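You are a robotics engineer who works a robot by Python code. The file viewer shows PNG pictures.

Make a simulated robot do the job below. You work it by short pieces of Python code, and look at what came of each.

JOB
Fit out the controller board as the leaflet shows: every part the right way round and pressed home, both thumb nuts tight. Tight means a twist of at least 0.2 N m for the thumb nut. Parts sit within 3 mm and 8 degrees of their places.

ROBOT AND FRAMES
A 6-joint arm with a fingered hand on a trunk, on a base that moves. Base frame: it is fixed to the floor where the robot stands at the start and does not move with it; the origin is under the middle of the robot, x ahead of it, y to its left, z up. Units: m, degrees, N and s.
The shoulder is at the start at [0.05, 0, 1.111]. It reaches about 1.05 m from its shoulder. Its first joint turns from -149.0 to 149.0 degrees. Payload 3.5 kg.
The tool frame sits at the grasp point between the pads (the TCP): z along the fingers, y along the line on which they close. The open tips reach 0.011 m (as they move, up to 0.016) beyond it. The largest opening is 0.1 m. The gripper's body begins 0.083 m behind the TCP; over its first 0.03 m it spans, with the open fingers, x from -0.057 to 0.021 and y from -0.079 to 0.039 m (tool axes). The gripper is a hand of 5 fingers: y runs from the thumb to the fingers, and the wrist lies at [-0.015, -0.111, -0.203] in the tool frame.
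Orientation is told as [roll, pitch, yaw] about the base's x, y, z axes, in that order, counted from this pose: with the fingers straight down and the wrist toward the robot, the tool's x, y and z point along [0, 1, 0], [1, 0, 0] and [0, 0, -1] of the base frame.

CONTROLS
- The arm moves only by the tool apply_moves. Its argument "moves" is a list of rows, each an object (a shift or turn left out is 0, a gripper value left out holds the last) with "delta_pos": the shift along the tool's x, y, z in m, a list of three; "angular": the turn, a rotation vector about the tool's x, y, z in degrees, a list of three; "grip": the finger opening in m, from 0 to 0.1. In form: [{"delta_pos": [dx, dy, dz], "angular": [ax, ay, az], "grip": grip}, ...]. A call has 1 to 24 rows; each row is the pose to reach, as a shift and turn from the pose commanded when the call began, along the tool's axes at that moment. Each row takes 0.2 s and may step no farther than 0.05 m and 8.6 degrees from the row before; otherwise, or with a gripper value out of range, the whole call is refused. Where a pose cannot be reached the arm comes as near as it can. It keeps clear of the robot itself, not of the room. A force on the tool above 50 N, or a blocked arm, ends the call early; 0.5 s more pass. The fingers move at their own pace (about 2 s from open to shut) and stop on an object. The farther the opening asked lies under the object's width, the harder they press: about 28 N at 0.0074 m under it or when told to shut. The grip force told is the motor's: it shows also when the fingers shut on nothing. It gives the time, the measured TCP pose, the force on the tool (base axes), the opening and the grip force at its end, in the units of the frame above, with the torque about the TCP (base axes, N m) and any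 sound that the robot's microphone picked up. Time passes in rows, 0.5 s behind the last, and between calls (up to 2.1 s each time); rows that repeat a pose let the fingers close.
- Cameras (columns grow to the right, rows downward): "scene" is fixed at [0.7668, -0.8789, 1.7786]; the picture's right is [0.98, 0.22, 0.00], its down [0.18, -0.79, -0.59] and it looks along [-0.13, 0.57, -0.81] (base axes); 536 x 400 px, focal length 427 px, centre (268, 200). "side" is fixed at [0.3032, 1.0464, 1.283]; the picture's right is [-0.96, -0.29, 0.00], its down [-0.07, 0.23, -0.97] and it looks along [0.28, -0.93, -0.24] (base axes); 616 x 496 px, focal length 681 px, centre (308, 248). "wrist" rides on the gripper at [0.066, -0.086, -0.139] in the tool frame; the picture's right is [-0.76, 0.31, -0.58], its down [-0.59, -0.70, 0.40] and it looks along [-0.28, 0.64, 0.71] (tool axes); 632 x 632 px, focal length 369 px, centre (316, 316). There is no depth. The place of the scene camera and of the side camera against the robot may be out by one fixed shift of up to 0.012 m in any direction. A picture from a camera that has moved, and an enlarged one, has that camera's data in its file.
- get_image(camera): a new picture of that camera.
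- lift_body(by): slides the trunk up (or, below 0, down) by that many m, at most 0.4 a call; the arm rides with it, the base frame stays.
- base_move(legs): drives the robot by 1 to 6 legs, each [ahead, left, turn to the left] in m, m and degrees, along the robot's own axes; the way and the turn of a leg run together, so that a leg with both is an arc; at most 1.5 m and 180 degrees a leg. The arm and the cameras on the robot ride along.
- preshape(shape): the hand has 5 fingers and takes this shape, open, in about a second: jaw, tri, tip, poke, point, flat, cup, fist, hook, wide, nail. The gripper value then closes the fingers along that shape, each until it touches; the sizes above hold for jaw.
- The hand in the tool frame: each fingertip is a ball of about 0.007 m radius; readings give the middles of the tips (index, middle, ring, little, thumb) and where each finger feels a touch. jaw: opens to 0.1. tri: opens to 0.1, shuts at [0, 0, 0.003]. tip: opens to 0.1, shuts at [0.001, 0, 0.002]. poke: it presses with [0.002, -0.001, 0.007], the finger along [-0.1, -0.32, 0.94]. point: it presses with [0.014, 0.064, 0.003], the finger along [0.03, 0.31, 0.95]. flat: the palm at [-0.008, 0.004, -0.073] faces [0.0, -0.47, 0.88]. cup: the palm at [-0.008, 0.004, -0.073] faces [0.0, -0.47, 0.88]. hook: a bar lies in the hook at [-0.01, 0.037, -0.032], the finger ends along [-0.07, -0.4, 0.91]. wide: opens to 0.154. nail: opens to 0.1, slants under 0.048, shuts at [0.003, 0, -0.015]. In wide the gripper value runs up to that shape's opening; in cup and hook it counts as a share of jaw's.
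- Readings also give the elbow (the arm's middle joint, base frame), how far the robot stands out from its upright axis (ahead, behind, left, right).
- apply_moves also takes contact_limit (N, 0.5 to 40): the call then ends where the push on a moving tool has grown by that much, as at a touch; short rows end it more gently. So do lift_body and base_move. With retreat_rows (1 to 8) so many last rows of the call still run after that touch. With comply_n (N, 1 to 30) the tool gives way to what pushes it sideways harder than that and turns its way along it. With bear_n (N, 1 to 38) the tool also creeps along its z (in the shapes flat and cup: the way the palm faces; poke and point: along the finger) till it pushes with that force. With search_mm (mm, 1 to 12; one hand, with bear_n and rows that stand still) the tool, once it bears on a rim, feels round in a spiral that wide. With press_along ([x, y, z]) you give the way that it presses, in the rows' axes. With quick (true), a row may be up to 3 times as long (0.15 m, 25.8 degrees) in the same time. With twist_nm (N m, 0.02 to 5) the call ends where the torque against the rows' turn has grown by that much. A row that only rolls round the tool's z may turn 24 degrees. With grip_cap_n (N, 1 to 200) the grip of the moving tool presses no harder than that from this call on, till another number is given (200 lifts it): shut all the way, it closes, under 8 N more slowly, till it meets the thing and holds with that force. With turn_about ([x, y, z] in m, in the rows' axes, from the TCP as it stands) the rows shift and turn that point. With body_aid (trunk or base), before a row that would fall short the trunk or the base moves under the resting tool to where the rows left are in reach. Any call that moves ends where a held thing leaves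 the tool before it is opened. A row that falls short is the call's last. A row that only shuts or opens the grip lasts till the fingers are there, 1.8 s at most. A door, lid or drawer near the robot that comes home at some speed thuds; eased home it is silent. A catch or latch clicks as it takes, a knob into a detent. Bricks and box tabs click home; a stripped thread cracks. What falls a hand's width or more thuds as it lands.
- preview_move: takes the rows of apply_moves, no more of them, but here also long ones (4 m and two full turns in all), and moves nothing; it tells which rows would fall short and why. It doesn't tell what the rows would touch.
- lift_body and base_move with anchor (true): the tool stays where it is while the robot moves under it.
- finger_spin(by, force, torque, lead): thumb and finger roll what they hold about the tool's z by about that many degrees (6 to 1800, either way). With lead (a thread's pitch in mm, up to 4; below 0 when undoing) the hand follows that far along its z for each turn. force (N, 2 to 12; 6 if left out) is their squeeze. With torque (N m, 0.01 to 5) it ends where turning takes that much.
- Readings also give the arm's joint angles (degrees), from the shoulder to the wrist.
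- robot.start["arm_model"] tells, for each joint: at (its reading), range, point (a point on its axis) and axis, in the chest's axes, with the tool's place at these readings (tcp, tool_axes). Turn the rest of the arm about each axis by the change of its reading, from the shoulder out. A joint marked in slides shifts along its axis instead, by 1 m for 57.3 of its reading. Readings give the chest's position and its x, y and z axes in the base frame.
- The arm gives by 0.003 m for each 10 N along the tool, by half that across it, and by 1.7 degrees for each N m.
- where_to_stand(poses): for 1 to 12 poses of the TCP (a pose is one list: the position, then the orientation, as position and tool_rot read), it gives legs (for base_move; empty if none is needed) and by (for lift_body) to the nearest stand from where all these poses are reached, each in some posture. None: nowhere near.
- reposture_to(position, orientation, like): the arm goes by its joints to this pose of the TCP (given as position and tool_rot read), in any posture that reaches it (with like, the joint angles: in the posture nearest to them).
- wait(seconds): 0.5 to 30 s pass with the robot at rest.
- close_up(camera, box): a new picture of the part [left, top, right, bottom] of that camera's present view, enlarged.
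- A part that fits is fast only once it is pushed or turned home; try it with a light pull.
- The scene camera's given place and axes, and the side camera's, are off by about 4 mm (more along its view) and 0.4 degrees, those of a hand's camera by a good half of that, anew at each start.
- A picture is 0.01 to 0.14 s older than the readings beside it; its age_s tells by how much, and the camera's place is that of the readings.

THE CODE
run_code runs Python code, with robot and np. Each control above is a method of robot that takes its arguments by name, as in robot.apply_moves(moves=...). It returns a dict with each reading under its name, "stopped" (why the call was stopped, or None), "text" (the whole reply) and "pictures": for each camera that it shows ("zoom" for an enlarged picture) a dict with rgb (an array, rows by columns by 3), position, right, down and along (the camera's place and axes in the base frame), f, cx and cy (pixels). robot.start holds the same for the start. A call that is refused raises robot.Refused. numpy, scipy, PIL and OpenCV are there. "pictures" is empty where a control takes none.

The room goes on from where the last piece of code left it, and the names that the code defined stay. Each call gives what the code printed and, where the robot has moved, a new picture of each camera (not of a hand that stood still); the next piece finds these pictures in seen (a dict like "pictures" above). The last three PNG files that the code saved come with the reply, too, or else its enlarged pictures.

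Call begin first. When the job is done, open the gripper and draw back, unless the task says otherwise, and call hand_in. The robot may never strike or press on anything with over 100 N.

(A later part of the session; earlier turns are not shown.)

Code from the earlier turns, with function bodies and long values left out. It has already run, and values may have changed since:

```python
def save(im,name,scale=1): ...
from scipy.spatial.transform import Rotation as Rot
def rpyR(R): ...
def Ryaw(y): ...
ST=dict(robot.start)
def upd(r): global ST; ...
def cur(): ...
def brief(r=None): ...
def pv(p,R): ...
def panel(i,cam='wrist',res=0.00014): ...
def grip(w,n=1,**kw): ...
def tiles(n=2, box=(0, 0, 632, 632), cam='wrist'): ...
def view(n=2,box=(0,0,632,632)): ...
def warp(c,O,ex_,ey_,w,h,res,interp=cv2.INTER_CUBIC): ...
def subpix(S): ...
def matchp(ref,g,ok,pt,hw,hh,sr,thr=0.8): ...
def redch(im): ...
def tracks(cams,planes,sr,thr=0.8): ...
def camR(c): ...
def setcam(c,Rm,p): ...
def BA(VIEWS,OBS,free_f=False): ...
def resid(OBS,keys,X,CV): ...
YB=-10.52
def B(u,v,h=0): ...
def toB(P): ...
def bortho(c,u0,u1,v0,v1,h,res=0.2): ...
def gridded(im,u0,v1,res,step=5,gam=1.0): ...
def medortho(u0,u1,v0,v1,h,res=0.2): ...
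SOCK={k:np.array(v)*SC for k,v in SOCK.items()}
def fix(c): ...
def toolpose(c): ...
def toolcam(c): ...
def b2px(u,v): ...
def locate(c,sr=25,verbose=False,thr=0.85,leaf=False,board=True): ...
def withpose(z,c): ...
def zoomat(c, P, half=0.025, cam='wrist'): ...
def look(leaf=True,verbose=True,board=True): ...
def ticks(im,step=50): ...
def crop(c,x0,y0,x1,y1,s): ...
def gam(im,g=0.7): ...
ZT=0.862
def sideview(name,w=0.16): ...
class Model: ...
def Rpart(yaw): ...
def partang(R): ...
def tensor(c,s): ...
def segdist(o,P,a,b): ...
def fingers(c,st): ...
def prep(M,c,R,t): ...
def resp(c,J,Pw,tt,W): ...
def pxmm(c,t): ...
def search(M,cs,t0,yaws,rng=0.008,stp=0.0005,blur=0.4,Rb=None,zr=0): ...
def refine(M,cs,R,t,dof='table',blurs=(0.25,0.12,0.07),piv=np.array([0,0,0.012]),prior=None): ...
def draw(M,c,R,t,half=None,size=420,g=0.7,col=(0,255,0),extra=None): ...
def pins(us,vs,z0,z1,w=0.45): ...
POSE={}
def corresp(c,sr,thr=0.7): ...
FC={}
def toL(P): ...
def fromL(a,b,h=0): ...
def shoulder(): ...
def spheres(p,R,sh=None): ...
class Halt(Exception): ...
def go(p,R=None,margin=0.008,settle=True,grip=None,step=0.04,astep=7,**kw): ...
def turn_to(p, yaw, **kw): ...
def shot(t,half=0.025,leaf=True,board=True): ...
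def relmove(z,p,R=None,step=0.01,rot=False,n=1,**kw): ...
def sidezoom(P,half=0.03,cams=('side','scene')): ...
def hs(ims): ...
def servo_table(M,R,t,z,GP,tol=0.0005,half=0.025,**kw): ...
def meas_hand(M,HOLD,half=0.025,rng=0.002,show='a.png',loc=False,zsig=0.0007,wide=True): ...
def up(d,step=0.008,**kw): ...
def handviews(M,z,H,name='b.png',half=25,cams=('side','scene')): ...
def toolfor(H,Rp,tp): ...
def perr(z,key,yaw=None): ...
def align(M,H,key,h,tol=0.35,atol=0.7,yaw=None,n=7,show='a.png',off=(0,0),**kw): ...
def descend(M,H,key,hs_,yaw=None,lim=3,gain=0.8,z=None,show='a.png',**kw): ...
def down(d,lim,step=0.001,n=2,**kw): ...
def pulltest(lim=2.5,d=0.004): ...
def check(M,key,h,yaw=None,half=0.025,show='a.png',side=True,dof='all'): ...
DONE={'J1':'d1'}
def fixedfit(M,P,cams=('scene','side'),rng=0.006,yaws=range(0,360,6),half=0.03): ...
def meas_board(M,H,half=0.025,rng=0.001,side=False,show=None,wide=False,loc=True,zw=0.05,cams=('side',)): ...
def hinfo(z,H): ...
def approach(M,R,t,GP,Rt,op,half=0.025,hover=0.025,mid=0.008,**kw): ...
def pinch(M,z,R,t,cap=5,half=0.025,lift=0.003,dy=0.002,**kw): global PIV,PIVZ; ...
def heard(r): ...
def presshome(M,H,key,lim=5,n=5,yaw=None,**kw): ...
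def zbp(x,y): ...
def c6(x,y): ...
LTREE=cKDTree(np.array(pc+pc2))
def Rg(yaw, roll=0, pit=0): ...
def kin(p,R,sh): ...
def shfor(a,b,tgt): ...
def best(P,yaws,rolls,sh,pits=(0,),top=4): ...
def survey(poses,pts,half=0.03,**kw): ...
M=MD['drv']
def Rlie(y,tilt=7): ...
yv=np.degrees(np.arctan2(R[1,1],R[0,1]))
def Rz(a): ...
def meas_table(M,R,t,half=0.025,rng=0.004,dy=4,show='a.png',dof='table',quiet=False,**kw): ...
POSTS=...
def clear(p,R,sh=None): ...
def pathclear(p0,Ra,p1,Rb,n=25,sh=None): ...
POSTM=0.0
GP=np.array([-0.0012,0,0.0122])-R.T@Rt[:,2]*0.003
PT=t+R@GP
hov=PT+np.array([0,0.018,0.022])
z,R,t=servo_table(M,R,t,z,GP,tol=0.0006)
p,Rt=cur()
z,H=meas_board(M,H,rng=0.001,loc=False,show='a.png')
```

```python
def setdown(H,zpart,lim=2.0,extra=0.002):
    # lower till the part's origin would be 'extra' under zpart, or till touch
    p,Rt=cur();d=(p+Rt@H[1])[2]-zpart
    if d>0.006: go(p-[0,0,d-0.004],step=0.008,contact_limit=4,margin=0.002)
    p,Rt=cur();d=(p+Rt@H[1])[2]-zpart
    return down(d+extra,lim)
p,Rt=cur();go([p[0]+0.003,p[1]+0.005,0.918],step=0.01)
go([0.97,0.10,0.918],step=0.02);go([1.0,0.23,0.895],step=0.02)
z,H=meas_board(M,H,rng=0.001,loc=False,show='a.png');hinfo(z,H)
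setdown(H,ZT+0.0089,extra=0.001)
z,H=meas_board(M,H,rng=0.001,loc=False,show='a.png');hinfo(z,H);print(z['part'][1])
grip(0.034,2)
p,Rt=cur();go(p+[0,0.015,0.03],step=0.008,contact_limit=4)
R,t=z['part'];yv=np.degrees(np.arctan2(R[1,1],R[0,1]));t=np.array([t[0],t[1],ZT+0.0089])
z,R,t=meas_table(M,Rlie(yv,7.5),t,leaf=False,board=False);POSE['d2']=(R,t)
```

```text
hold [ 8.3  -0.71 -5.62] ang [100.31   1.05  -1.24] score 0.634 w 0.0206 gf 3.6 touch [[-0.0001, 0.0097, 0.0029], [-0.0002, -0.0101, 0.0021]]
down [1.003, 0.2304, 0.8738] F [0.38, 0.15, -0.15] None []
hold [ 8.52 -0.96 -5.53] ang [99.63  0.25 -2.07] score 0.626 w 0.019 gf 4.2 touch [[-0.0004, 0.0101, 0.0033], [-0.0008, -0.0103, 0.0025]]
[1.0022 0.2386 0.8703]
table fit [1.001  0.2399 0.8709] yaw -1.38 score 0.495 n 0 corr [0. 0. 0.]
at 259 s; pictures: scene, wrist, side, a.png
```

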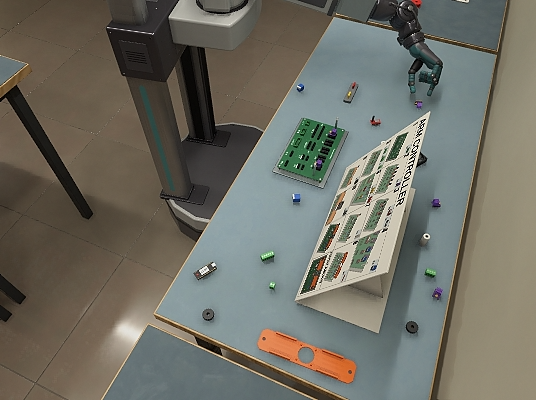

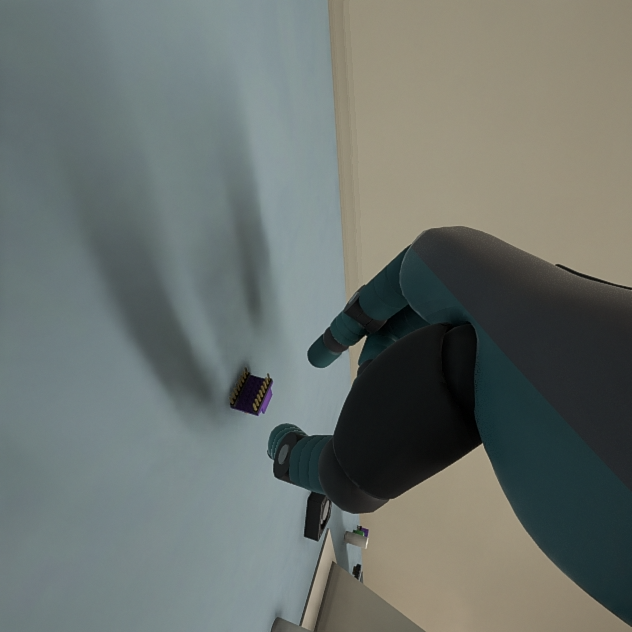

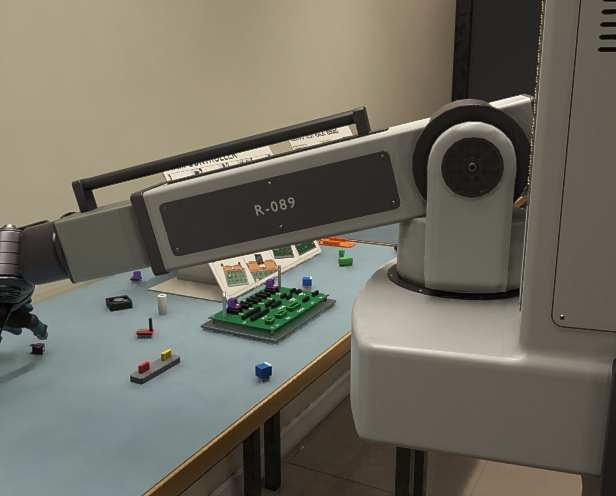

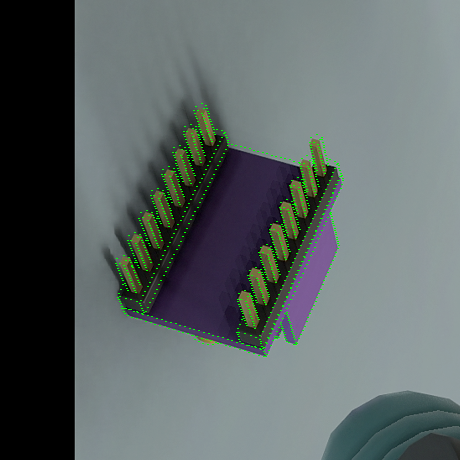

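```python
yv=np.degrees(np.arctan2(R[1,1],R[0,1]));Rt=Rg(yv,37);GP=np.array([-0.001,0,0.0124])-R.T@Rt[:,2]*0.003
PT=t+R@GP;print(clear(PT,Rt),kin(PT,Rt,shoulder()))
go(PT+[0,0,0.04],Rg(yv,-10),step=0.02);go(PT+[0,-0.005,0.025],Rt,step=0.01,grip=0.034)
z,R,t=meas_table(M,R,t,leaf=False,board=False)
z,R,t=servo_table(M,R,t,z,GP+R.T@np.array([0,0,0.007]),tol=0.0015,leaf=False,board=False)
z,R,t=servo_table(M,R,t,z,GP,tol=0.0009,leaf=False,board=False)
q=zoomat(FC['side'],t,0.05,'side');save(gam(q['rgb']),'b.png')
```

```text
{'leaf': 0.1377, 'il': 7, 'wall': 0.154, 'iw': 2, 'table': 0.0117, 'post': (0.0577, 'radio', 6)} (np.float64(0.6054888189629485), np.float64(57.3139478599968))
table fit [1.001  0.2346 0.8709] yaw 1.55 score 0.36 n 0 corr [0. 0. 0.]
table fit [1.0022 0.2346 0.8709] yaw -1.1 score 0.58 n 0 corr [0. 0. 0.]
servo rest [-1.14  0.96  0.16]
table fit [1.0027 0.2359 0.8709] yaw -1.26 score 0.64 n 0 corr [0. 0. 0.]
table fit [1.0016 0.2351 0.8709] yaw -0.99 score 0.566 n 0 corr [0. 0. 0.]
table fit [1.0006 0.2346 0.8709] yaw -1.2 score 0.604 n 0 corr [0. 0. 0.]
servo rest [ 0.05  0.8  -0.62]
at 265 s; pictures: scene, wrist, side, a.png, b.png
```

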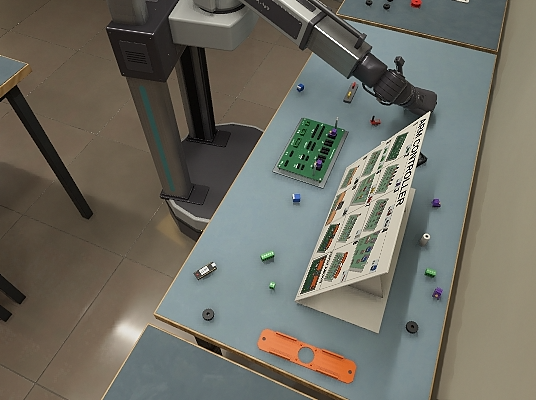

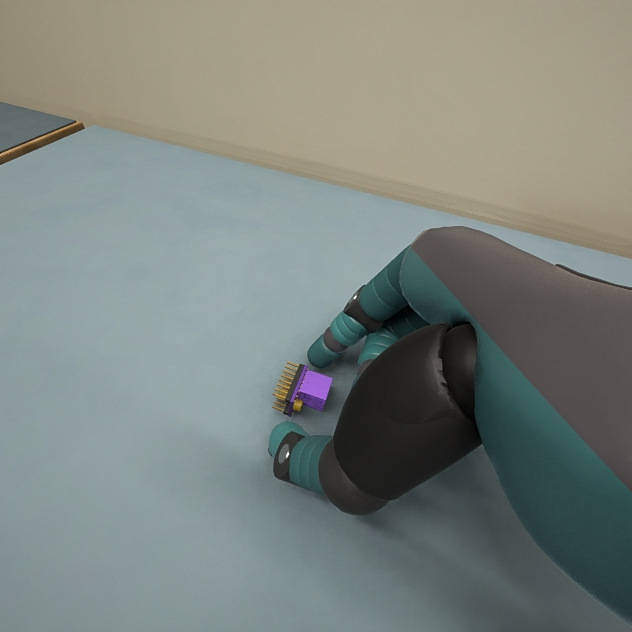

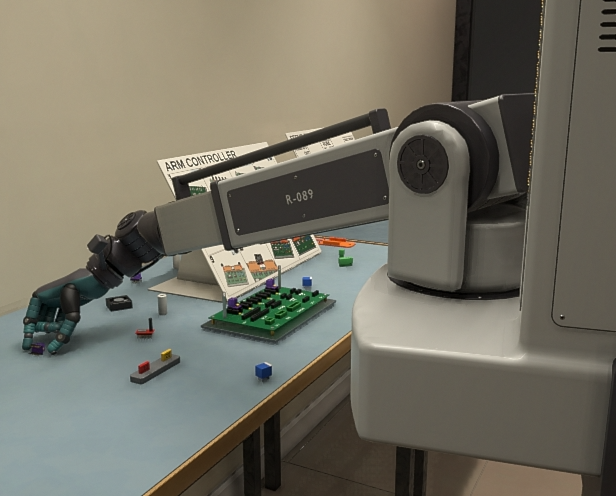

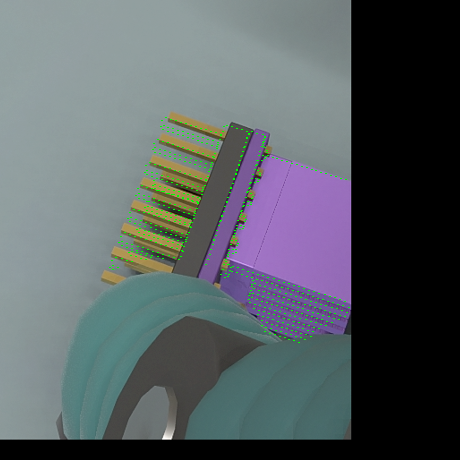

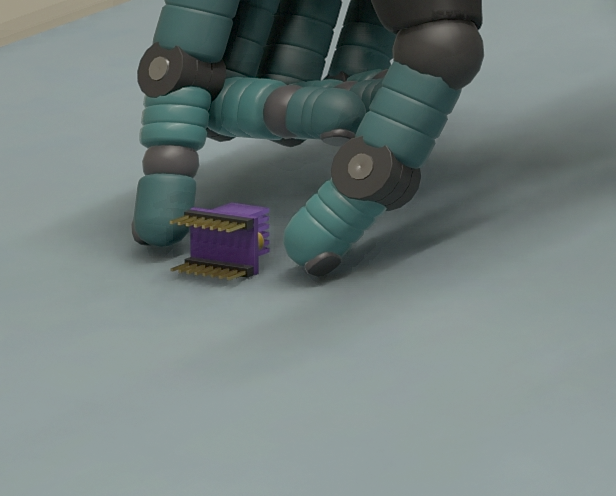

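```python
def meas_table(M,R,t,half=0.025,rng=0.004,dy=4,show='a.png',dof='table',quiet=False,**kw):
    z=shot(t+R[:,2]*0.012-[0,0,0.012],half,**kw)
    b=search(M,[z],t,np.arange(-dy,dy+.1,2),rng,Rb=lambda y:Rz(y)@R)
    R,t1,s=refine(M,[z],b[0][2],b[0][3],'table');z['score']=s
    if not quiet: print('table fit',t1,'yaw',np.degrees(np.arctan2(R[1,1],R[0,1])).round(2),'score',round(s,3),'n',z['n'],'corr',(z['corr'][3:]*1000).round(1))
    if show: save(draw(M,z,R,t1,size=460,half=half*900),show)
    return z,R,t1
z,H=pinch(M,z,R,t,cap=4,dy=0.001,lift=0.010)
if z['score']>0.45 and ST['width']>0.012:
    p,Rt=cur();pp=p+Rt[:,2]*0.003
    Rn=Rg(yv,-56);go(pp-Rn[:,2]*0.003+[0,0,0.002],Rn,astep=4)
    z,H=meas_board(M,H,rng=0.002,loc=False,show='a.png',wide=True);hinfo(z,H);print(z['part'][1],clear(*cur()))
    handviews(M,z,H,cams=('side','scene'))
```

```text
hold [14.13  0.16  9.61] ang [ 95.69  -8.65 -10.61] score 0.455 w 0.0187 gf 2.9 touch [[0.0006, 0.0086, 0.0045], [0.0011, -0.0065, 0.0021]]
hold [16.73 -0.12  6.67] ang [ 16.01 -10.35   6.31] score 0.483 w 0.0187 gf 3.5 touch [[0.0006, 0.0078, 0.004], [0.0004, -0.0048, 0.0024]]
[1.0007 0.2262 0.8648] {'leaf': 0.3298, 'il': 12, 'wall': 0.166, 'iw': 15, 'table': 0.019, 'post': (0.1225, 'radio', 12)}
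at 274 s; pictures: scene, wrist, side, a.png, b.png
```

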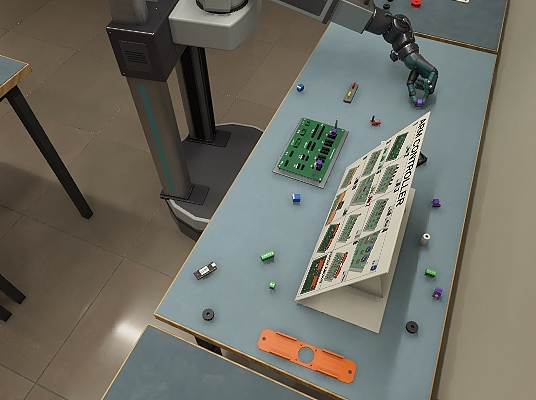

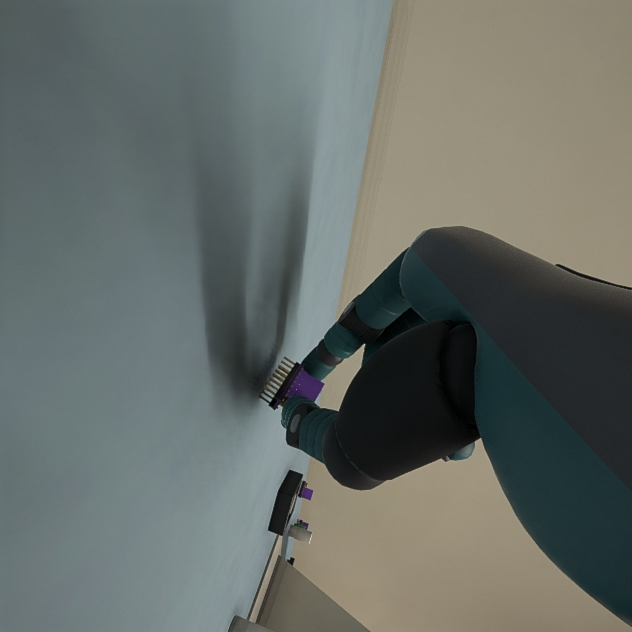

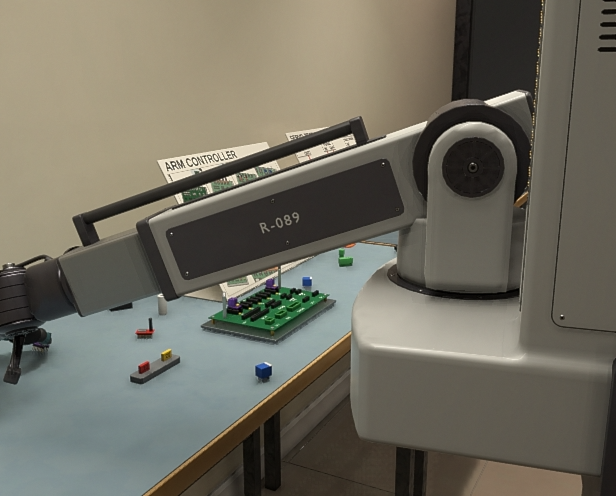

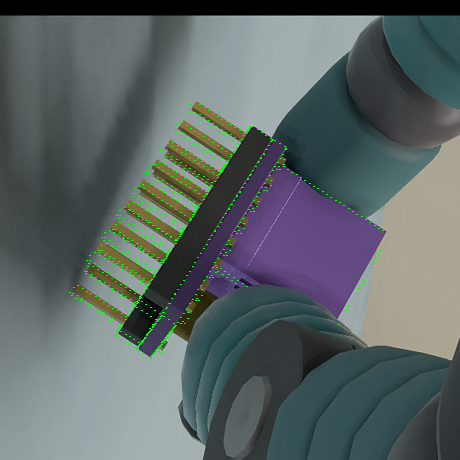

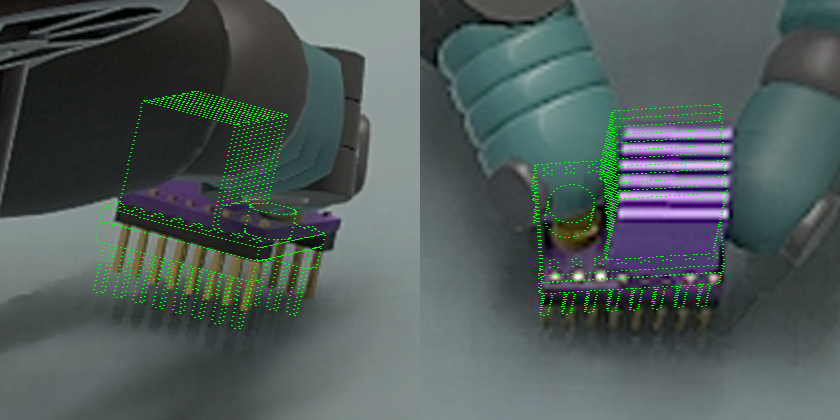

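```python
r=down(0.007,1.8)
z,H=meas_board(M,H,rng=0.002,loc=False,show='a.png',wide=True,side=True,cams=('side','scene'),zw=0.002);hinfo(z,H);print(z['part'][1])
```

```text
down [1.0001, 0.2248, 0.8825] F [-0.1, 0.3, 1.5] stopped in row 4: the force on the tool changed by as much as was asked; the commanded pose now lies on the row's line, as far along as the tool got []
hold [15.33  1.54  8.75] ang [15.8  -9.09  1.27] score 0.405 w 0.0187 gf 2.9 touch [[0.0011, 0.0084, 0.0044], [0.0015, -0.0063, 0.0032]]
[1.0023 0.2251 0.8645]
at 275 s; pictures: scene, wrist, side, a.png
```

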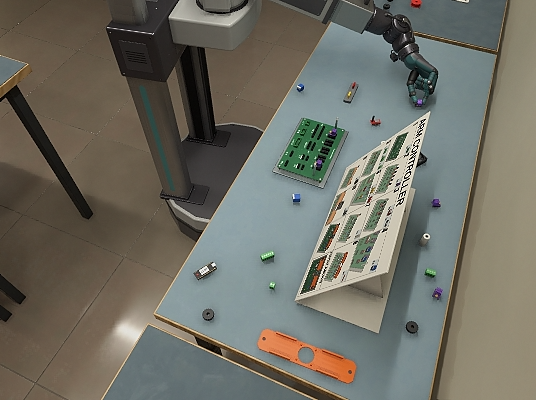

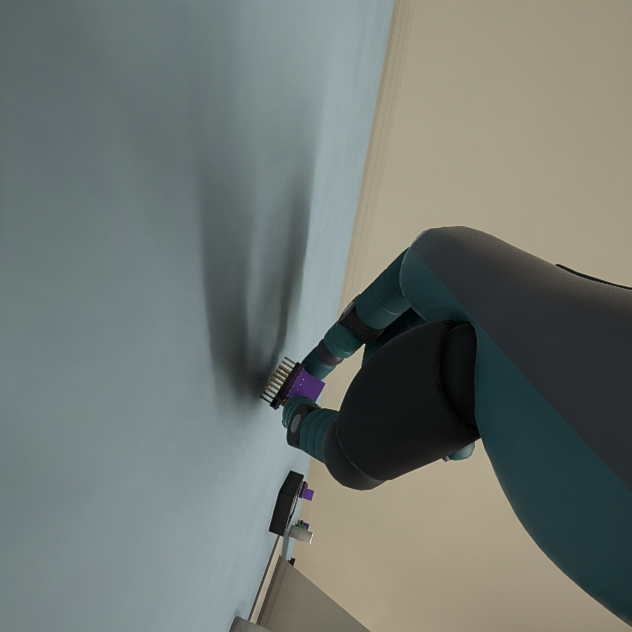

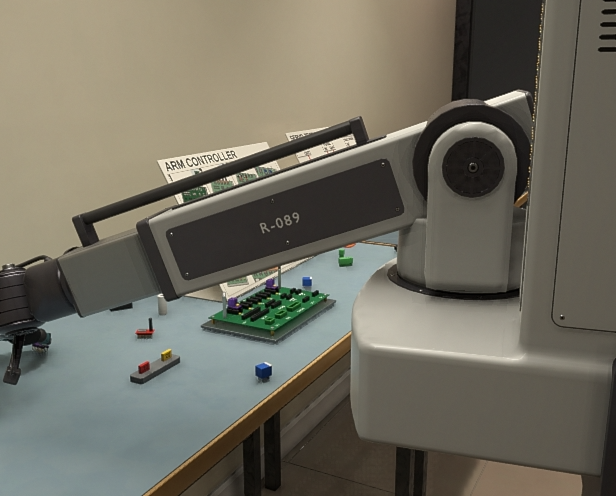

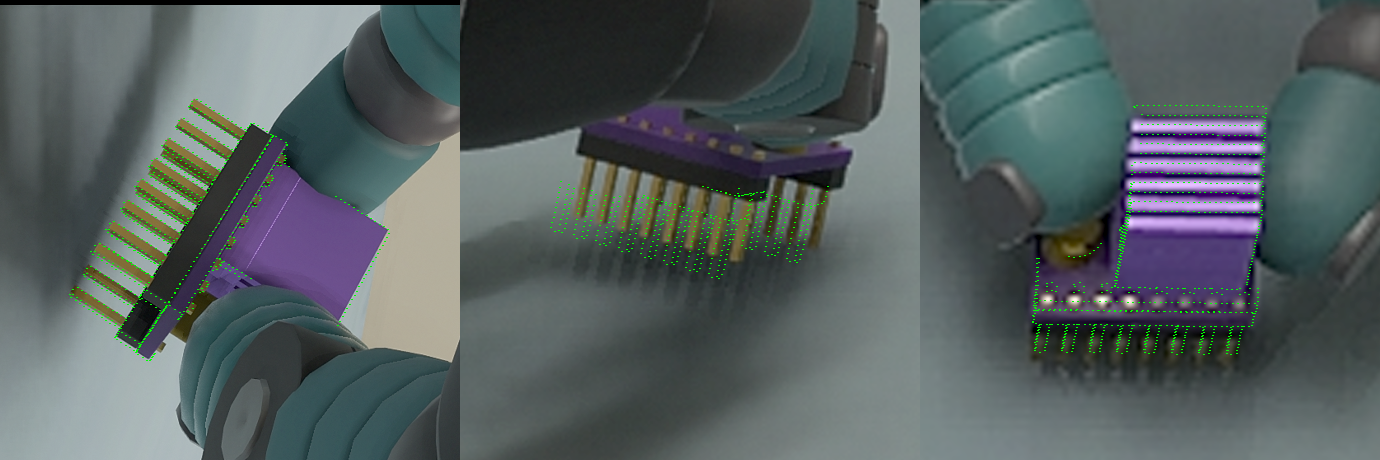

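```python
p,Rt=cur();Rw=Rot.from_euler('xy',[-6,9],degrees=True).as_matrix();pv_=z['part'][1]
go(pv_+Rw@(p-pv_)+[0,0,0.001],Rw@Rt,astep=3,margin=0.004)
r=down(0.005,1.8)
z,H=meas_board(M,H,rng=0.002,loc=False,show='a.png',wide=True,side=True,cams=('scene',),zw=0.002);hinfo(z,H);print(z['part'][1],clear(*cur()))
an=partang(z['part'][0])
if abs(an[0])<14:
    grip(0.018,1);grip(0.034,2);p,Rt=cur();go(p+[0,0.012,0.03],step=0.008,contact_limit=4)
```

```text
down [1.0032, 0.2247, 0.8801] F [-0.1, -0.2, 1.0] stopped in row 6: the force on the tool changed by as much as was asked; the commanded pose now lies on the row's line, as far along as the tool got []
hold [15.47  1.64  9.49] ang [ 8.99 -0.14  1.93] score 0.501 w 0.019 gf 3.3 touch [[0.0013, 0.008, 0.0046], [0.0018, -0.0054, 0.0039]]
[1.0014 0.223  0.8615] {'leaf': 0.3329, 'il': 12, 'wall': 0.1593, 'iw': 16, 'table': 0.0185, 'post': (0.1271, 'radio', 23)}
at 286 s; pictures: scene, wrist, side, a.png
```

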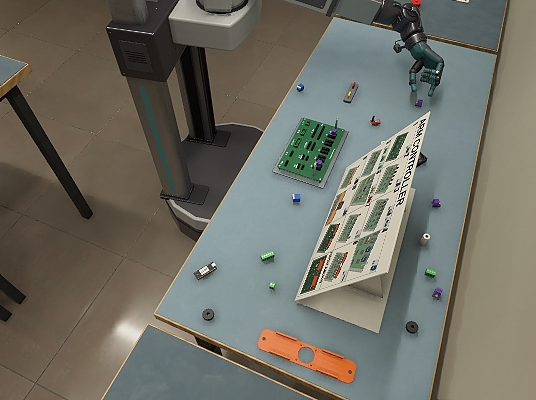

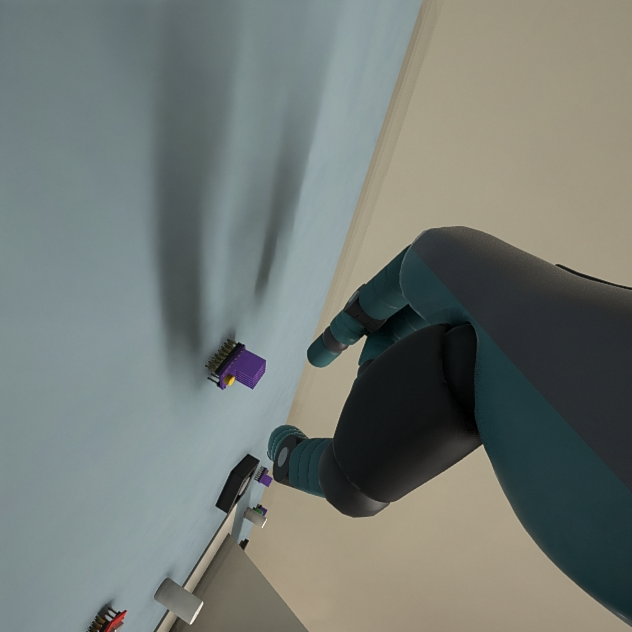

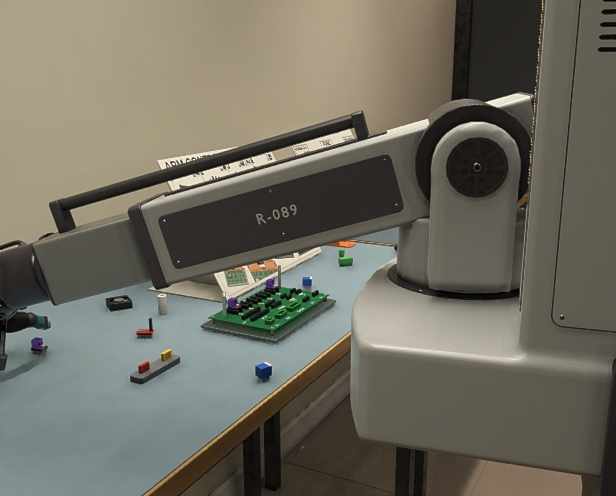

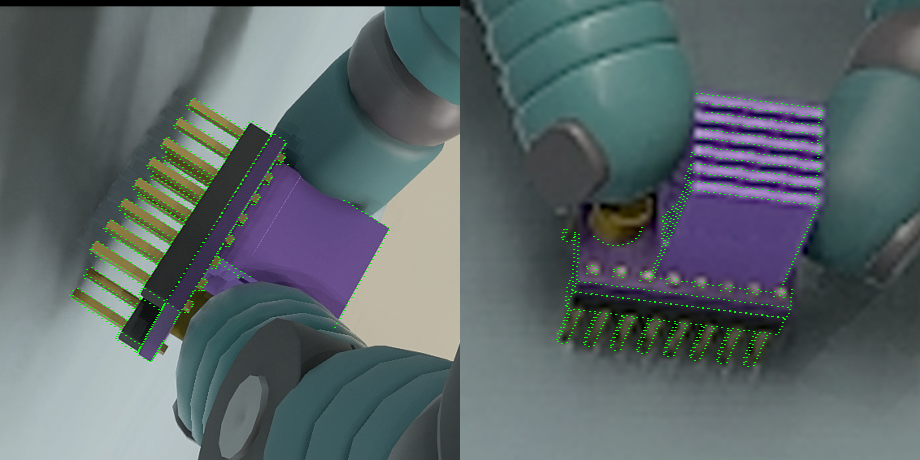

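```python
go([1.0,0.24,0.95],Rg(0,-30),step=0.02);go([0.99,0.24,0.95],Ryaw(-20));turn_to([1.0,0.226,0.93],-89,grip=0.026)
z,R,t=meas_table(M,Rpart(1),np.array([1.001,0.225,ZT]),dy=10,rng=0.006,leaf=False,board=False)
yaw=partang(R)[2]-90
NL=dict(leaf=False,board=False)
z,R,t=approach(M,R,t,np.array([0.0,0.002,0.0200]),Ryaw(yaw),0.026,**NL)
z,H=pinch(M,z,R,t)
```

```text
table fit [1.0029 0.224  0.862 ] yaw 0.98 score 0.535 n 0 corr [0. 0. 0.]
table fit [1.0017 0.2235 0.862 ] yaw 0.64 score 0.557 n 0 corr [0. 0. 0.]
table fit [1.0019 0.2225 0.862 ] yaw 0.72 score 0.575 n 0 corr [0. 0. 0.]
table fit [1.0038 0.2233 0.862 ] yaw 0.67 score 0.557 n 0 corr [0. 0. 0.]
servo rest [ 0.77 -0.29 -0.76]
table fit [1.0023 0.2245 0.862 ] yaw 0.76 score 0.556 n 0 corr [0. 0. 0.]
table fit [1.0021 0.223  0.862 ] yaw 0.64 score 0.574 n 0 corr [0. 0. 0.]
servo rest [-0.43  0.39 -0.26]
hold [-2.83  2.86 19.63] ang [-1.23  0.06  0.98] score 0.558 w 0.0158 gf 4.8 touch [[0.0011, 0.009, 0.003], [0.0004, -0.0035, 0.0017]]
at 300 s; pictures: scene, wrist, side, a.png
```

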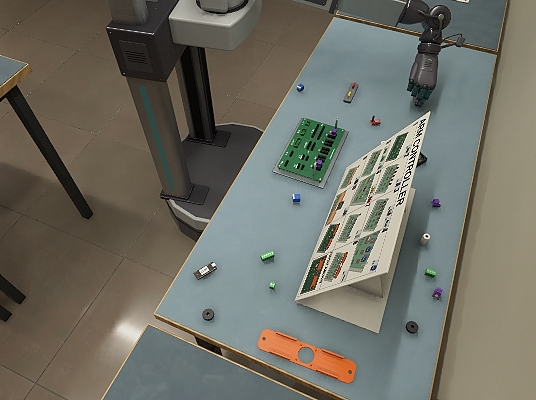

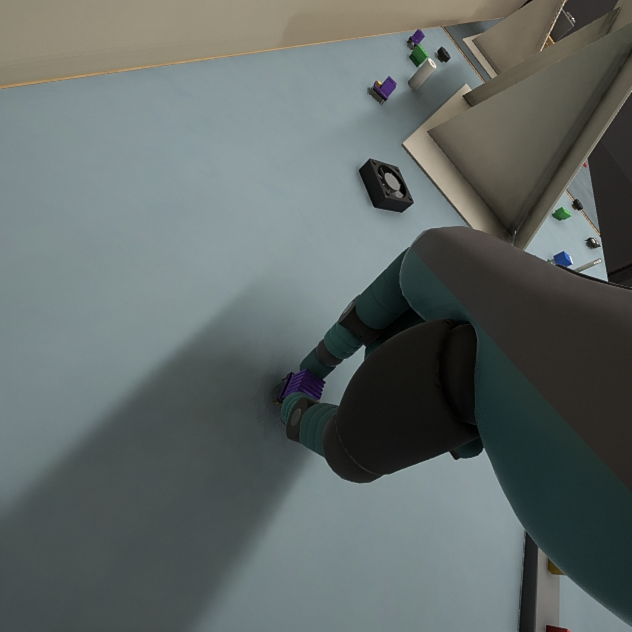

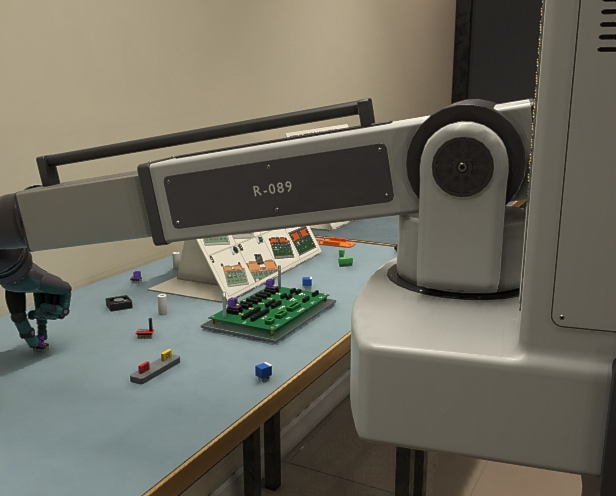

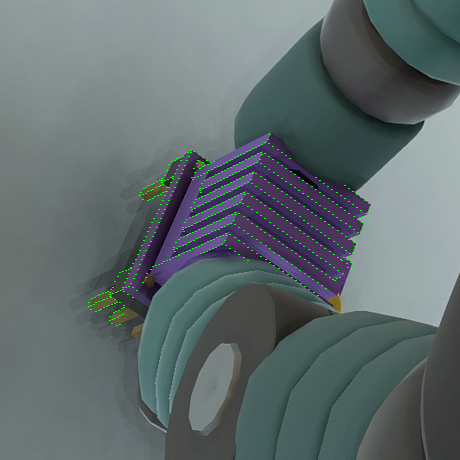

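```python
def seat(M,H,key,hs_=(9.5,8,6.5,5),hover=11,hin=6.5,op=0.019,hchk=2.4,lim=5,yaw=None,half=0.025,atol=1.8,tol=0.5,pull=True,upd_=0.035,**kw):
    z,H=align(M,H,key,hover,atol=atol,n=5,tol=tol,yaw=yaw,half=half,**kw)
    b,an=perr(z,key,yaw)
    if abs(b[:2]).max()>0.9 or abs(an).max()>2.5*atol: raise Halt('not aligned')
    z,H=descend(M,H,key,list(hs_),z=z,yaw=yaw,half=half,**kw)
    globals()['H']=H
    if toB(z['part'][1])[2]>hin or ST['stopped']: raise Halt('not in')
    ok,z,H=presshome(M,H,key,lim=lim,yaw=yaw,half=half,n=6,**kw);globals()['H']=H
    if not ok: raise Halt('no snap')
    if pull: pulltest()
    grip(op,2);r=up(upd_,0.005,contact_limit=4)
    if r['stopped']: raise Halt(r['stopped'])
    return check(M,key,hchk,yaw=yaw,half=half,side=False)
up(0.047,0.015)
go([0.87,0.04,0.932],Ryaw(-96),step=0.025)
p,Rt=toolfor(H,Rpart(YB),B(28,65,29));go(p,Rt,step=0.02)
p,Rt=toolfor(H,Rpart(YB),B(SOCK['J4'][0]-1,SOCK['J4'][1],22));go(p,Rt,step=0.012,contact_limit=3)
z=seat(M,H,'J4')
```

```text
J4 off u,v,h [ 0.41  0.27 21.31] ang [0.68 1.81 0.05] score 0.697 n 10 F [-0.7, -0.8, 0.2] w 0.0174 gf 5.1
J4 off u,v,h [1.09 1.41 9.95] ang [-0.04  0.01 -0.18] score 0.681 n 8 F [-0.3, 0.1, -1.0] w 0.0176 gf 4.6
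J4 off u,v,h [-0.48 -0.1  11.88] ang [-0.06 -0.1  -0.27] score 0.678 n 8 F [0.2, -0.3, 0.2] w 0.0176 gf 5.4
J4 off u,v,h [-0.4  -0.17 10.79] ang [ 0.05  0.04 -0.25] score 0.679 n 8 F [-0.6, -0.4, -0.9] w 0.0176 gf 5.2
J4 off u,v,h [-0.4  -0.17 10.79] ang [ 0.05  0.04 -0.25] score 0.679 n 8 F [-0.6, -0.4, -0.9] w 0.0176 gf 5.2
J4 off u,v,h [-0.4  -0.17 10.79] ang [ 0.05  0.04 -0.25] score 0.679 n 8 F [-0.6, -0.4, -0.9] w 0.0176 gf 5.2
J4 off u,v,h [-0.19 -0.11  9.6 ] ang [ 0.01 -0.03 -0.28] score 0.679 n 8 F [0.1, 0.2, 0.7] w 0.0176 gf 5.2
   meanF [0.32, -0.11, 0.05] hold [-2.61  3.01 19.73]
J4 off u,v,h [-0.12 -1.    7.74] ang [ 0.07  0.03 -0.25] score 0.68 n 8 F [-0.1, -0.4, -0.6] w 0.0176 gf 4.6
   meanF [0.08, 0.44, 0.22] hold [-2.59  3.01 19.72]
J4 off u,v,h [ 0.02 -0.06  6.3 ] ang [-0.49 -0.31 -0.23] score 0.666 n 7 F [0.5, -0.3, 0.2] w 0.0176 gf 4.9
   meanF [-0.16, -0.24, 0.06] hold [-2.85  3.25 19.74]
J4 off u,v,h [ 0.5  -0.09  5.42] ang [-1.64  0.31 -0.13] score 0.651 n 7 F [-0.2, 0.2, -0.1] w 0.0176 gf 4.5
   meanF [0.08, 0.21, -0.11] hold [-3.25  3.02 19.67]
down [0.7459, -0.0789, 0.9071] F [-0.38, 0.41, -0.03] None []
J4 off u,v,h [ 0.49 -0.19  4.21] ang [-2.52  1.4  -0.08] score 0.631 n 7 F [-0.1, 0.9, 0.5] w 0.0177 gf 5.0
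down [0.7457, -0.0779, 0.9057] F [-0.28, 0.19, 0.24] None []
J4 off u,v,h [ 0.56 -0.25  2.89] ang [-2.61 -0.02 -0.19] score 0.656 n 7 F [-0.2, 0.1, -0.5] w 0.0172 gf 4.9
down [0.7456, -0.0772, 0.902] F [-1.07, -0.6, 2.15] None []
J4 off u,v,h [ 0.23 -0.38  1.23] ang [-0.47 -0.16 -0.67] score 0.631 n 7 F [0.1, -0.9, 2.5] w 0.0168 gf 4.5
down [0.7452, -0.0775, 0.9016] F [-0.26, -0.27, 4.91] None ['heard: snap']
J4 off u,v,h [ 0.68 -0.57  0.8 ] ang [-0.05  0.17 -0.18] score 0.621 n 7 F [1.1, 0.1, 4.6] w 0.0173 gf 5.3
pull [0.745, -0.0783, 0.9043] [-1.6, -0.5, -0.9] stopped in row 6: the force on the tool changed by as much as was asked; the commanded pose now lies on the row's line, as far along as the tool got []
J4 off u,v,h [-0.62  0.31  3.56] ang [-0.21 -0.18 -0.25] score 0.512 n 10 F [-0.3, 0.4, -0.4] w 0.0188 gf 0.1
at 322 s; pictures: scene, wrist, side, a.png
```

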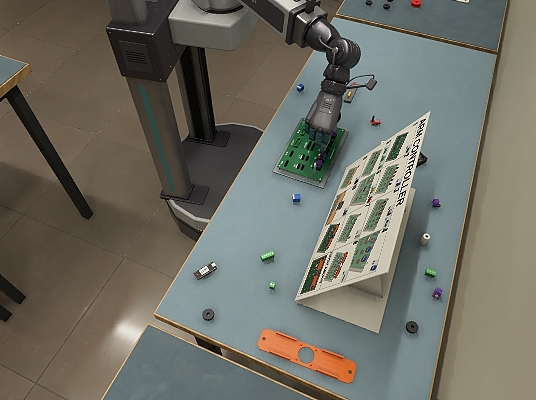

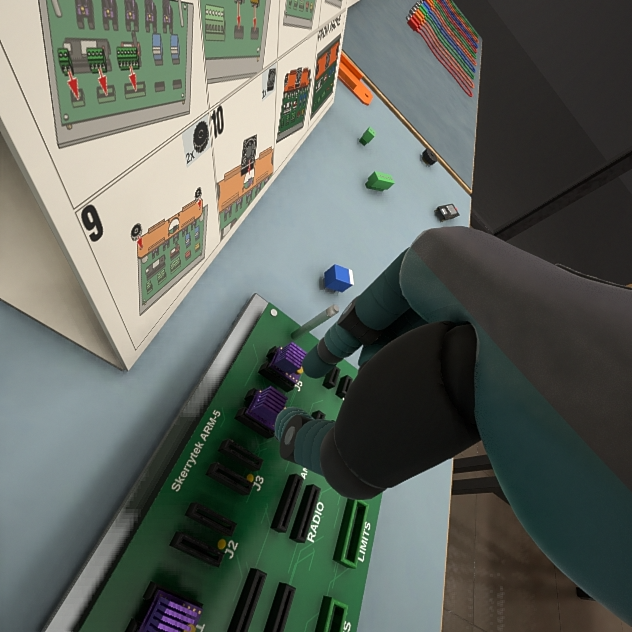

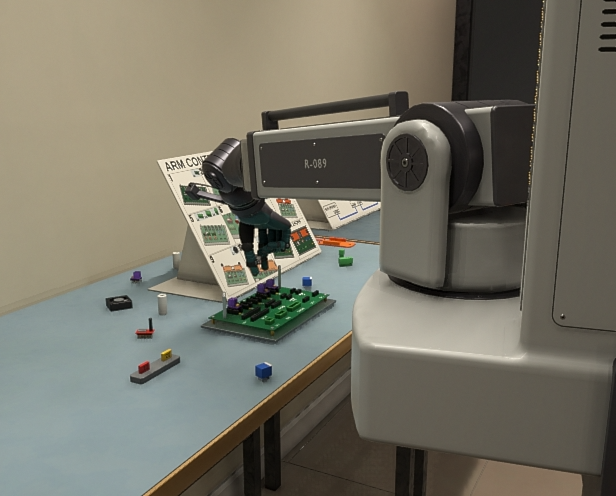

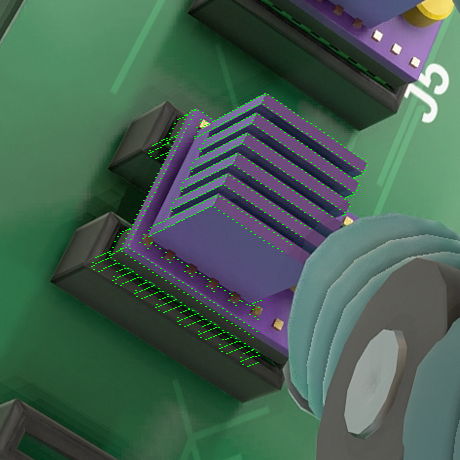

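```python
DONE['J4']='d2'
up(0.03,0.015);go([0.87,0.02,0.97],Ryaw(-95),step=0.03);go([1.04,0.02,0.95],Ryaw(-81),step=0.03,grip=0.026)
R,t=POSE['d4'];yaw=partang(R)[2]+90;GPu=np.array([0,0.002,0.02])
print(clear(t+R@GPu,Ryaw(yaw)),kin(t+R@GPu,Ryaw(yaw),shoulder()))
go([1.055,-0.08,0.93],Ryaw(yaw),step=0.02,contact_limit=4)
go(t+R@GPu+[0,0,0.025],Ryaw(yaw),step=0.015,contact_limit=4)
z,R,t=meas_table(M,R,t,**NL)
```

```text
{'leaf': 0.03, 'il': 17, 'wall': 0.0312, 'iw': 8, 'table': 0.025, 'post': (0.0769, 'sp1', 16)} (np.float64(0.7713694836439307), np.float64(60.61612145248266))
table fit [ 1.0555 -0.1551  0.862 ] yaw -171.21 score 0.564 n 0 corr [0. 0. 0.]
at 336 s; pictures: scene, wrist, side, a.png
```

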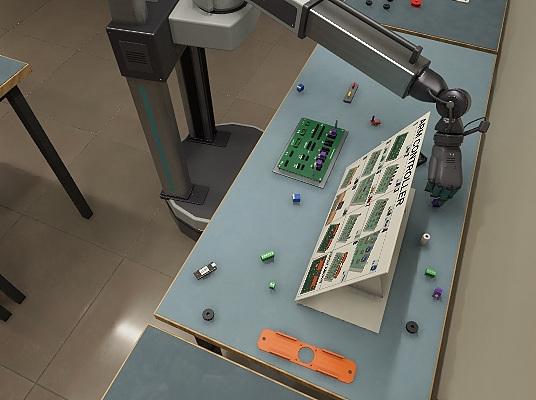

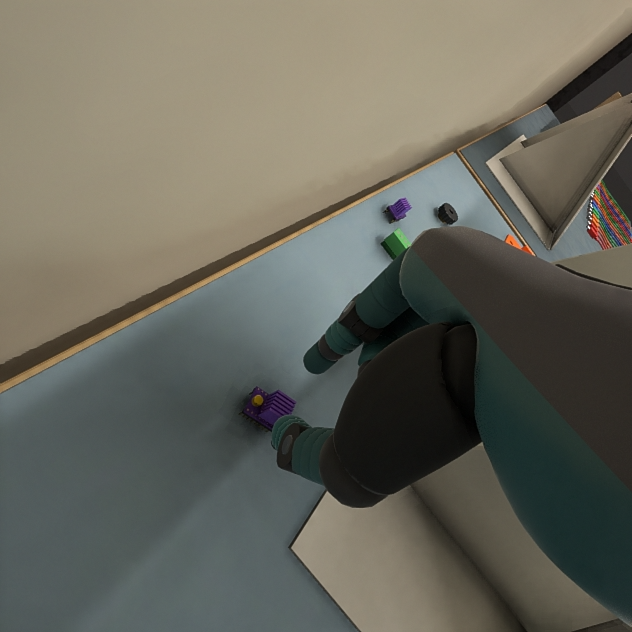

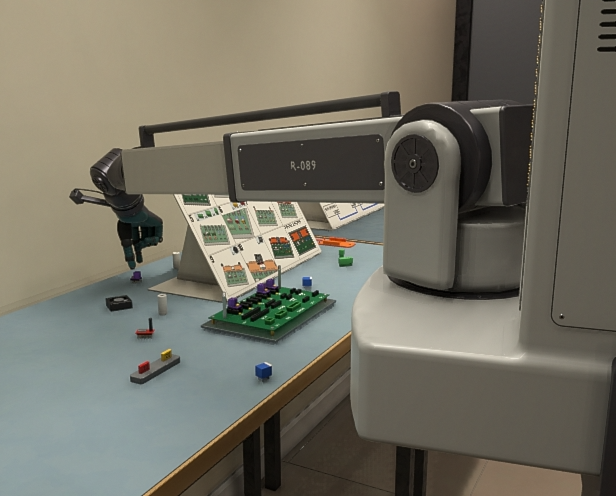

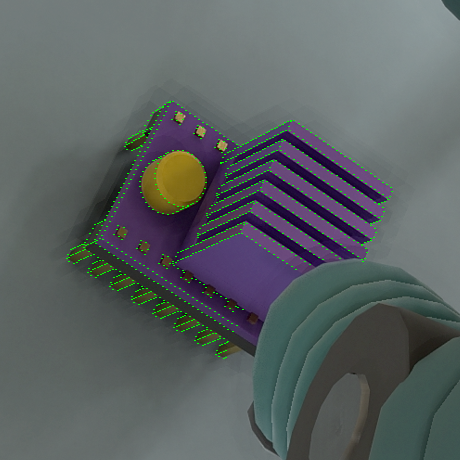

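```python
z,R,t=servo_table(M,R,t,z,GPu+[0,0,0.008],tol=0.0012,**NL)
z,R,t=servo_table(M,R,t,z,GPu,tol=0.0007,**NL)
z,H=pinch(M,z,R,t)
assert z['score']>0.45
p,Rt=cur();go([1.058,-0.07,0.905],step=0.015,contact_limit=4);go([1.03,0.14,0.925],step=0.025)
turn_to([1.0,0.16,0.925],0,step=0.02);turn_to([0.97,0.16,0.93],79,step=0.02)
z,H=meas_board(M,H,rng=0.002,loc=False,show='a.png');hinfo(z,H);print(ST['joint angles'])
p,Rt=toolfor(H,Rpart(YB),B(*SOCK['J2'],22));print(pv(p,Rt))
```

```text
table fit [ 1.0554 -0.1551  0.862 ] yaw -171.35 score 0.554 n 0 corr [0. 0. 0.]
servo rest [-0.39 -0.47 -1.  ]
table fit [ 1.0573 -0.1538  0.862 ] yaw -171.46 score 0.509 n 0 corr [0. 0. 0.]
table fit [ 1.0559 -0.1537  0.862 ] yaw -171.05 score 0.576 n 0 corr [0. 0. 0.]
table fit [ 1.0563 -0.1543  0.862 ] yaw -171.16 score 0.543 n 0 corr [0. 0. 0.]
servo rest [-0.6  -0.12 -0.28]
hold [ 1.86  1.92 19.75] ang [   0.09    0.13 -168.75] score 0.603 w 0.0159 gf 4.4 touch [[0.0011, 0.0082, 0.0024], [0.001, -0.0037, 0.0036]]
hold [ 1.99  1.77 19.75] ang [-0.06 -0.16 -9.05] score 0.659 w 0.0159 gf 4.7 touch [[0.0002, 0.0078, 0.0024], [0.0017, -0.0044, 0.0031]]
[24.5, 84.3, 0.0, 11.1, 35.8, -93.5, -104.5]
every row is in reach
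fingertips at the last pose, as now bent (base frame): [[0.757, -0.007, 0.922], [0.76, -0.036, 0.971], [0.774, -0.043, 0.978], [0.783, -0.043, 0.985], [0.752, -0.029, 0.922]]
at 354 s; pictures: scene, wrist, side, a.png
```

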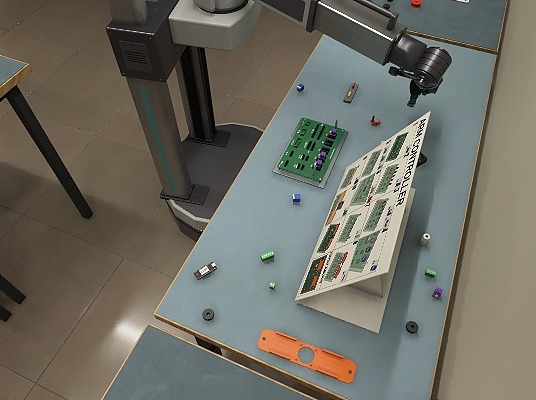

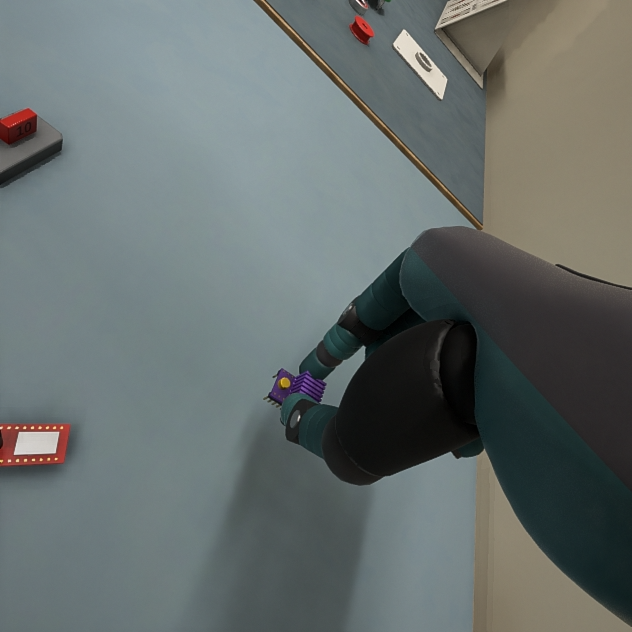

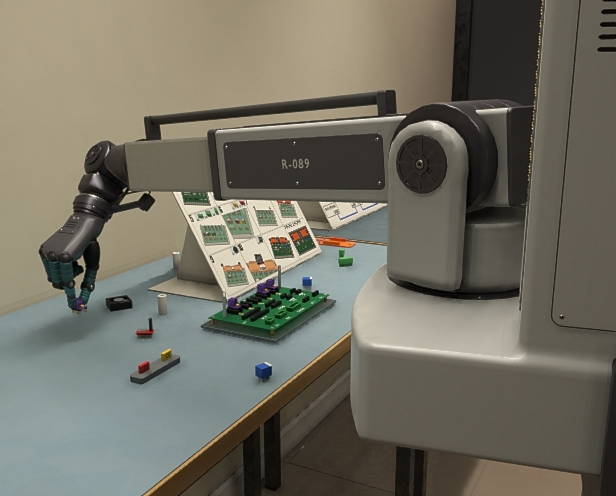

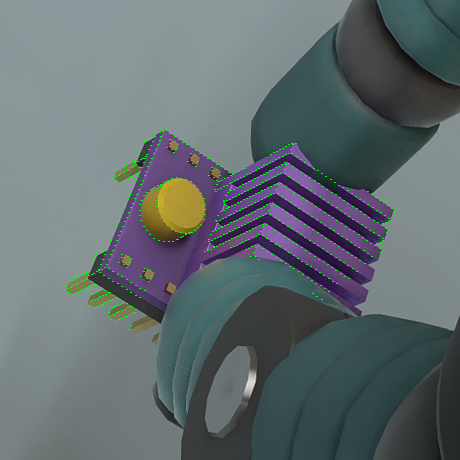

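```python
go([0.87,0.07,0.935],Ryaw(79),step=0.025)
p,Rt=toolfor(H,Rpart(YB),B(-30,80,31));go(p,Rt,step=0.02)
p,Rt=toolfor(H,Rpart(YB),B(SOCK['J2'][0]+1,SOCK['J2'][1],22));go(p,Rt,step=0.012,contact_limit=3)
z=seat(M,H,'J2',pull=False)
```

```text
J2 off u,v,h [ 3.21  0.17 20.71] ang [-0.13 -0.02 -0.14] score 0.691 n 18 F [0.0, 0.4, 1.1] w 0.0159 gf 5.2
J2 off u,v,h [ 1.22 -0.77 11.76] ang [-0.2   0.05 -0.21] score 0.686 n 16 F [0.1, -0.1, 1.1] w 0.0159 gf 4.9
J2 off u,v,h [-0.58  0.75 10.51] ang [-0.1   0.07 -0.18] score 0.679 n 17 F [0.2, 0.6, -0.2] w 0.0159 gf 4.9
J2 off u,v,h [ 0.11  0.04 10.8 ] ang [-0.12  0.08 -0.19] score 0.679 n 16 F [-0.2, 0.2, 0.0] w 0.0159 gf 5.6
J2 off u,v,h [ 0.11  0.04 10.8 ] ang [-0.12  0.08 -0.19] score 0.679 n 16 F [-0.2, 0.2, 0.0] w 0.0159 gf 5.6
J2 off u,v,h [ 0.11  0.04 10.8 ] ang [-0.12  0.08 -0.19] score 0.679 n 16 F [-0.2, 0.2, 0.0] w 0.0159 gf 5.6
J2 off u,v,h [ 0.41 -0.18  8.75] ang [-0.14 -0.01 -0.21] score 0.682 n 16 F [0.0, 0.4, 0.2] w 0.0159 gf 4.9
   meanF [-0.3, -0.2, -0.3] hold [ 1.97  1.73 19.77]
J2 off u,v,h [-1.04 -0.76  7.82] ang [-0.12  0.1  -0.14] score 0.676 n 17 F [0.0, -0.4, 0.4] w 0.0159 gf 5.3
   meanF [-0.5, -0.01, -0.25] hold [ 1.97  1.76 19.76]
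J2 off u,v,h [ 0.06 -0.21  6.9 ] ang [-0.31 -0.   -0.22] score 0.672 n 16 F [0.8, -0.5, -0.1] w 0.0159 gf 4.8
   meanF [-0.02, -0.34, 0.14] hold [ 2.02  1.73 19.74]
J2 off u,v,h [0.11 0.   5.91] ang [ 2.28  0.57 -0.24] score 0.641 n 16 F [-0.3, -0.2, 0.4] w 0.0159 gf 4.7
   meanF [0.25, -0.01, 0.41] hold [ 1.05  2.06 19.84]
down [0.7544, -0.0201, 0.9064] F [0.47, 0.04, 0.07] None []
J2 off u,v,h [0.12 0.04 4.49] ang [ 1.97  0.56 -0.32] score 0.623 n 16 F [1.3, 0.5, 0.6] w 0.0159 gf 5.0
down [0.7562, -0.0194, 0.9041] F [-0.19, 0.11, -0.15] None []
J2 off u,v,h [0.02 0.45 2.38] ang [ 0.21  1.02 -0.31] score 0.611 n 16 F [0.2, 0.4, 0.0] w 0.0158 gf 5.1
down [0.7543, -0.0188, 0.9041] F [-0.07, 0.65, 1.01] None []
J2 off u,v,h [0.04 0.27 1.81] ang [ 0.08  0.05 -0.16] score 0.604 n 16 F [0.0, 0.4, 0.7] w 0.0159 gf 5.1
down [0.7541, -0.0186, 0.9043] F [-0.11, 0.35, 5.12] stopped in row 4: the force on the tool changed by as much as was asked; the commanded pose now lies on the row's line, as far along as the tool got ['heard: snap']
J2 off u,v,h [-0.38  0.28  1.93] ang [ 0.08  0.22 -0.18] score 0.607 n 16 F [0.2, 0.1, 2.1] w 0.0159 gf 4.9
J2 off u,v,h [0.03 0.16 2.32] ang [ 0.35 -0.22 -0.49] score 0.575 n 18 F [-0.1, -0.3, 0.1] w 0.019 gf 0.0
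at 374 s; pictures: scene, wrist, side, a.png
```

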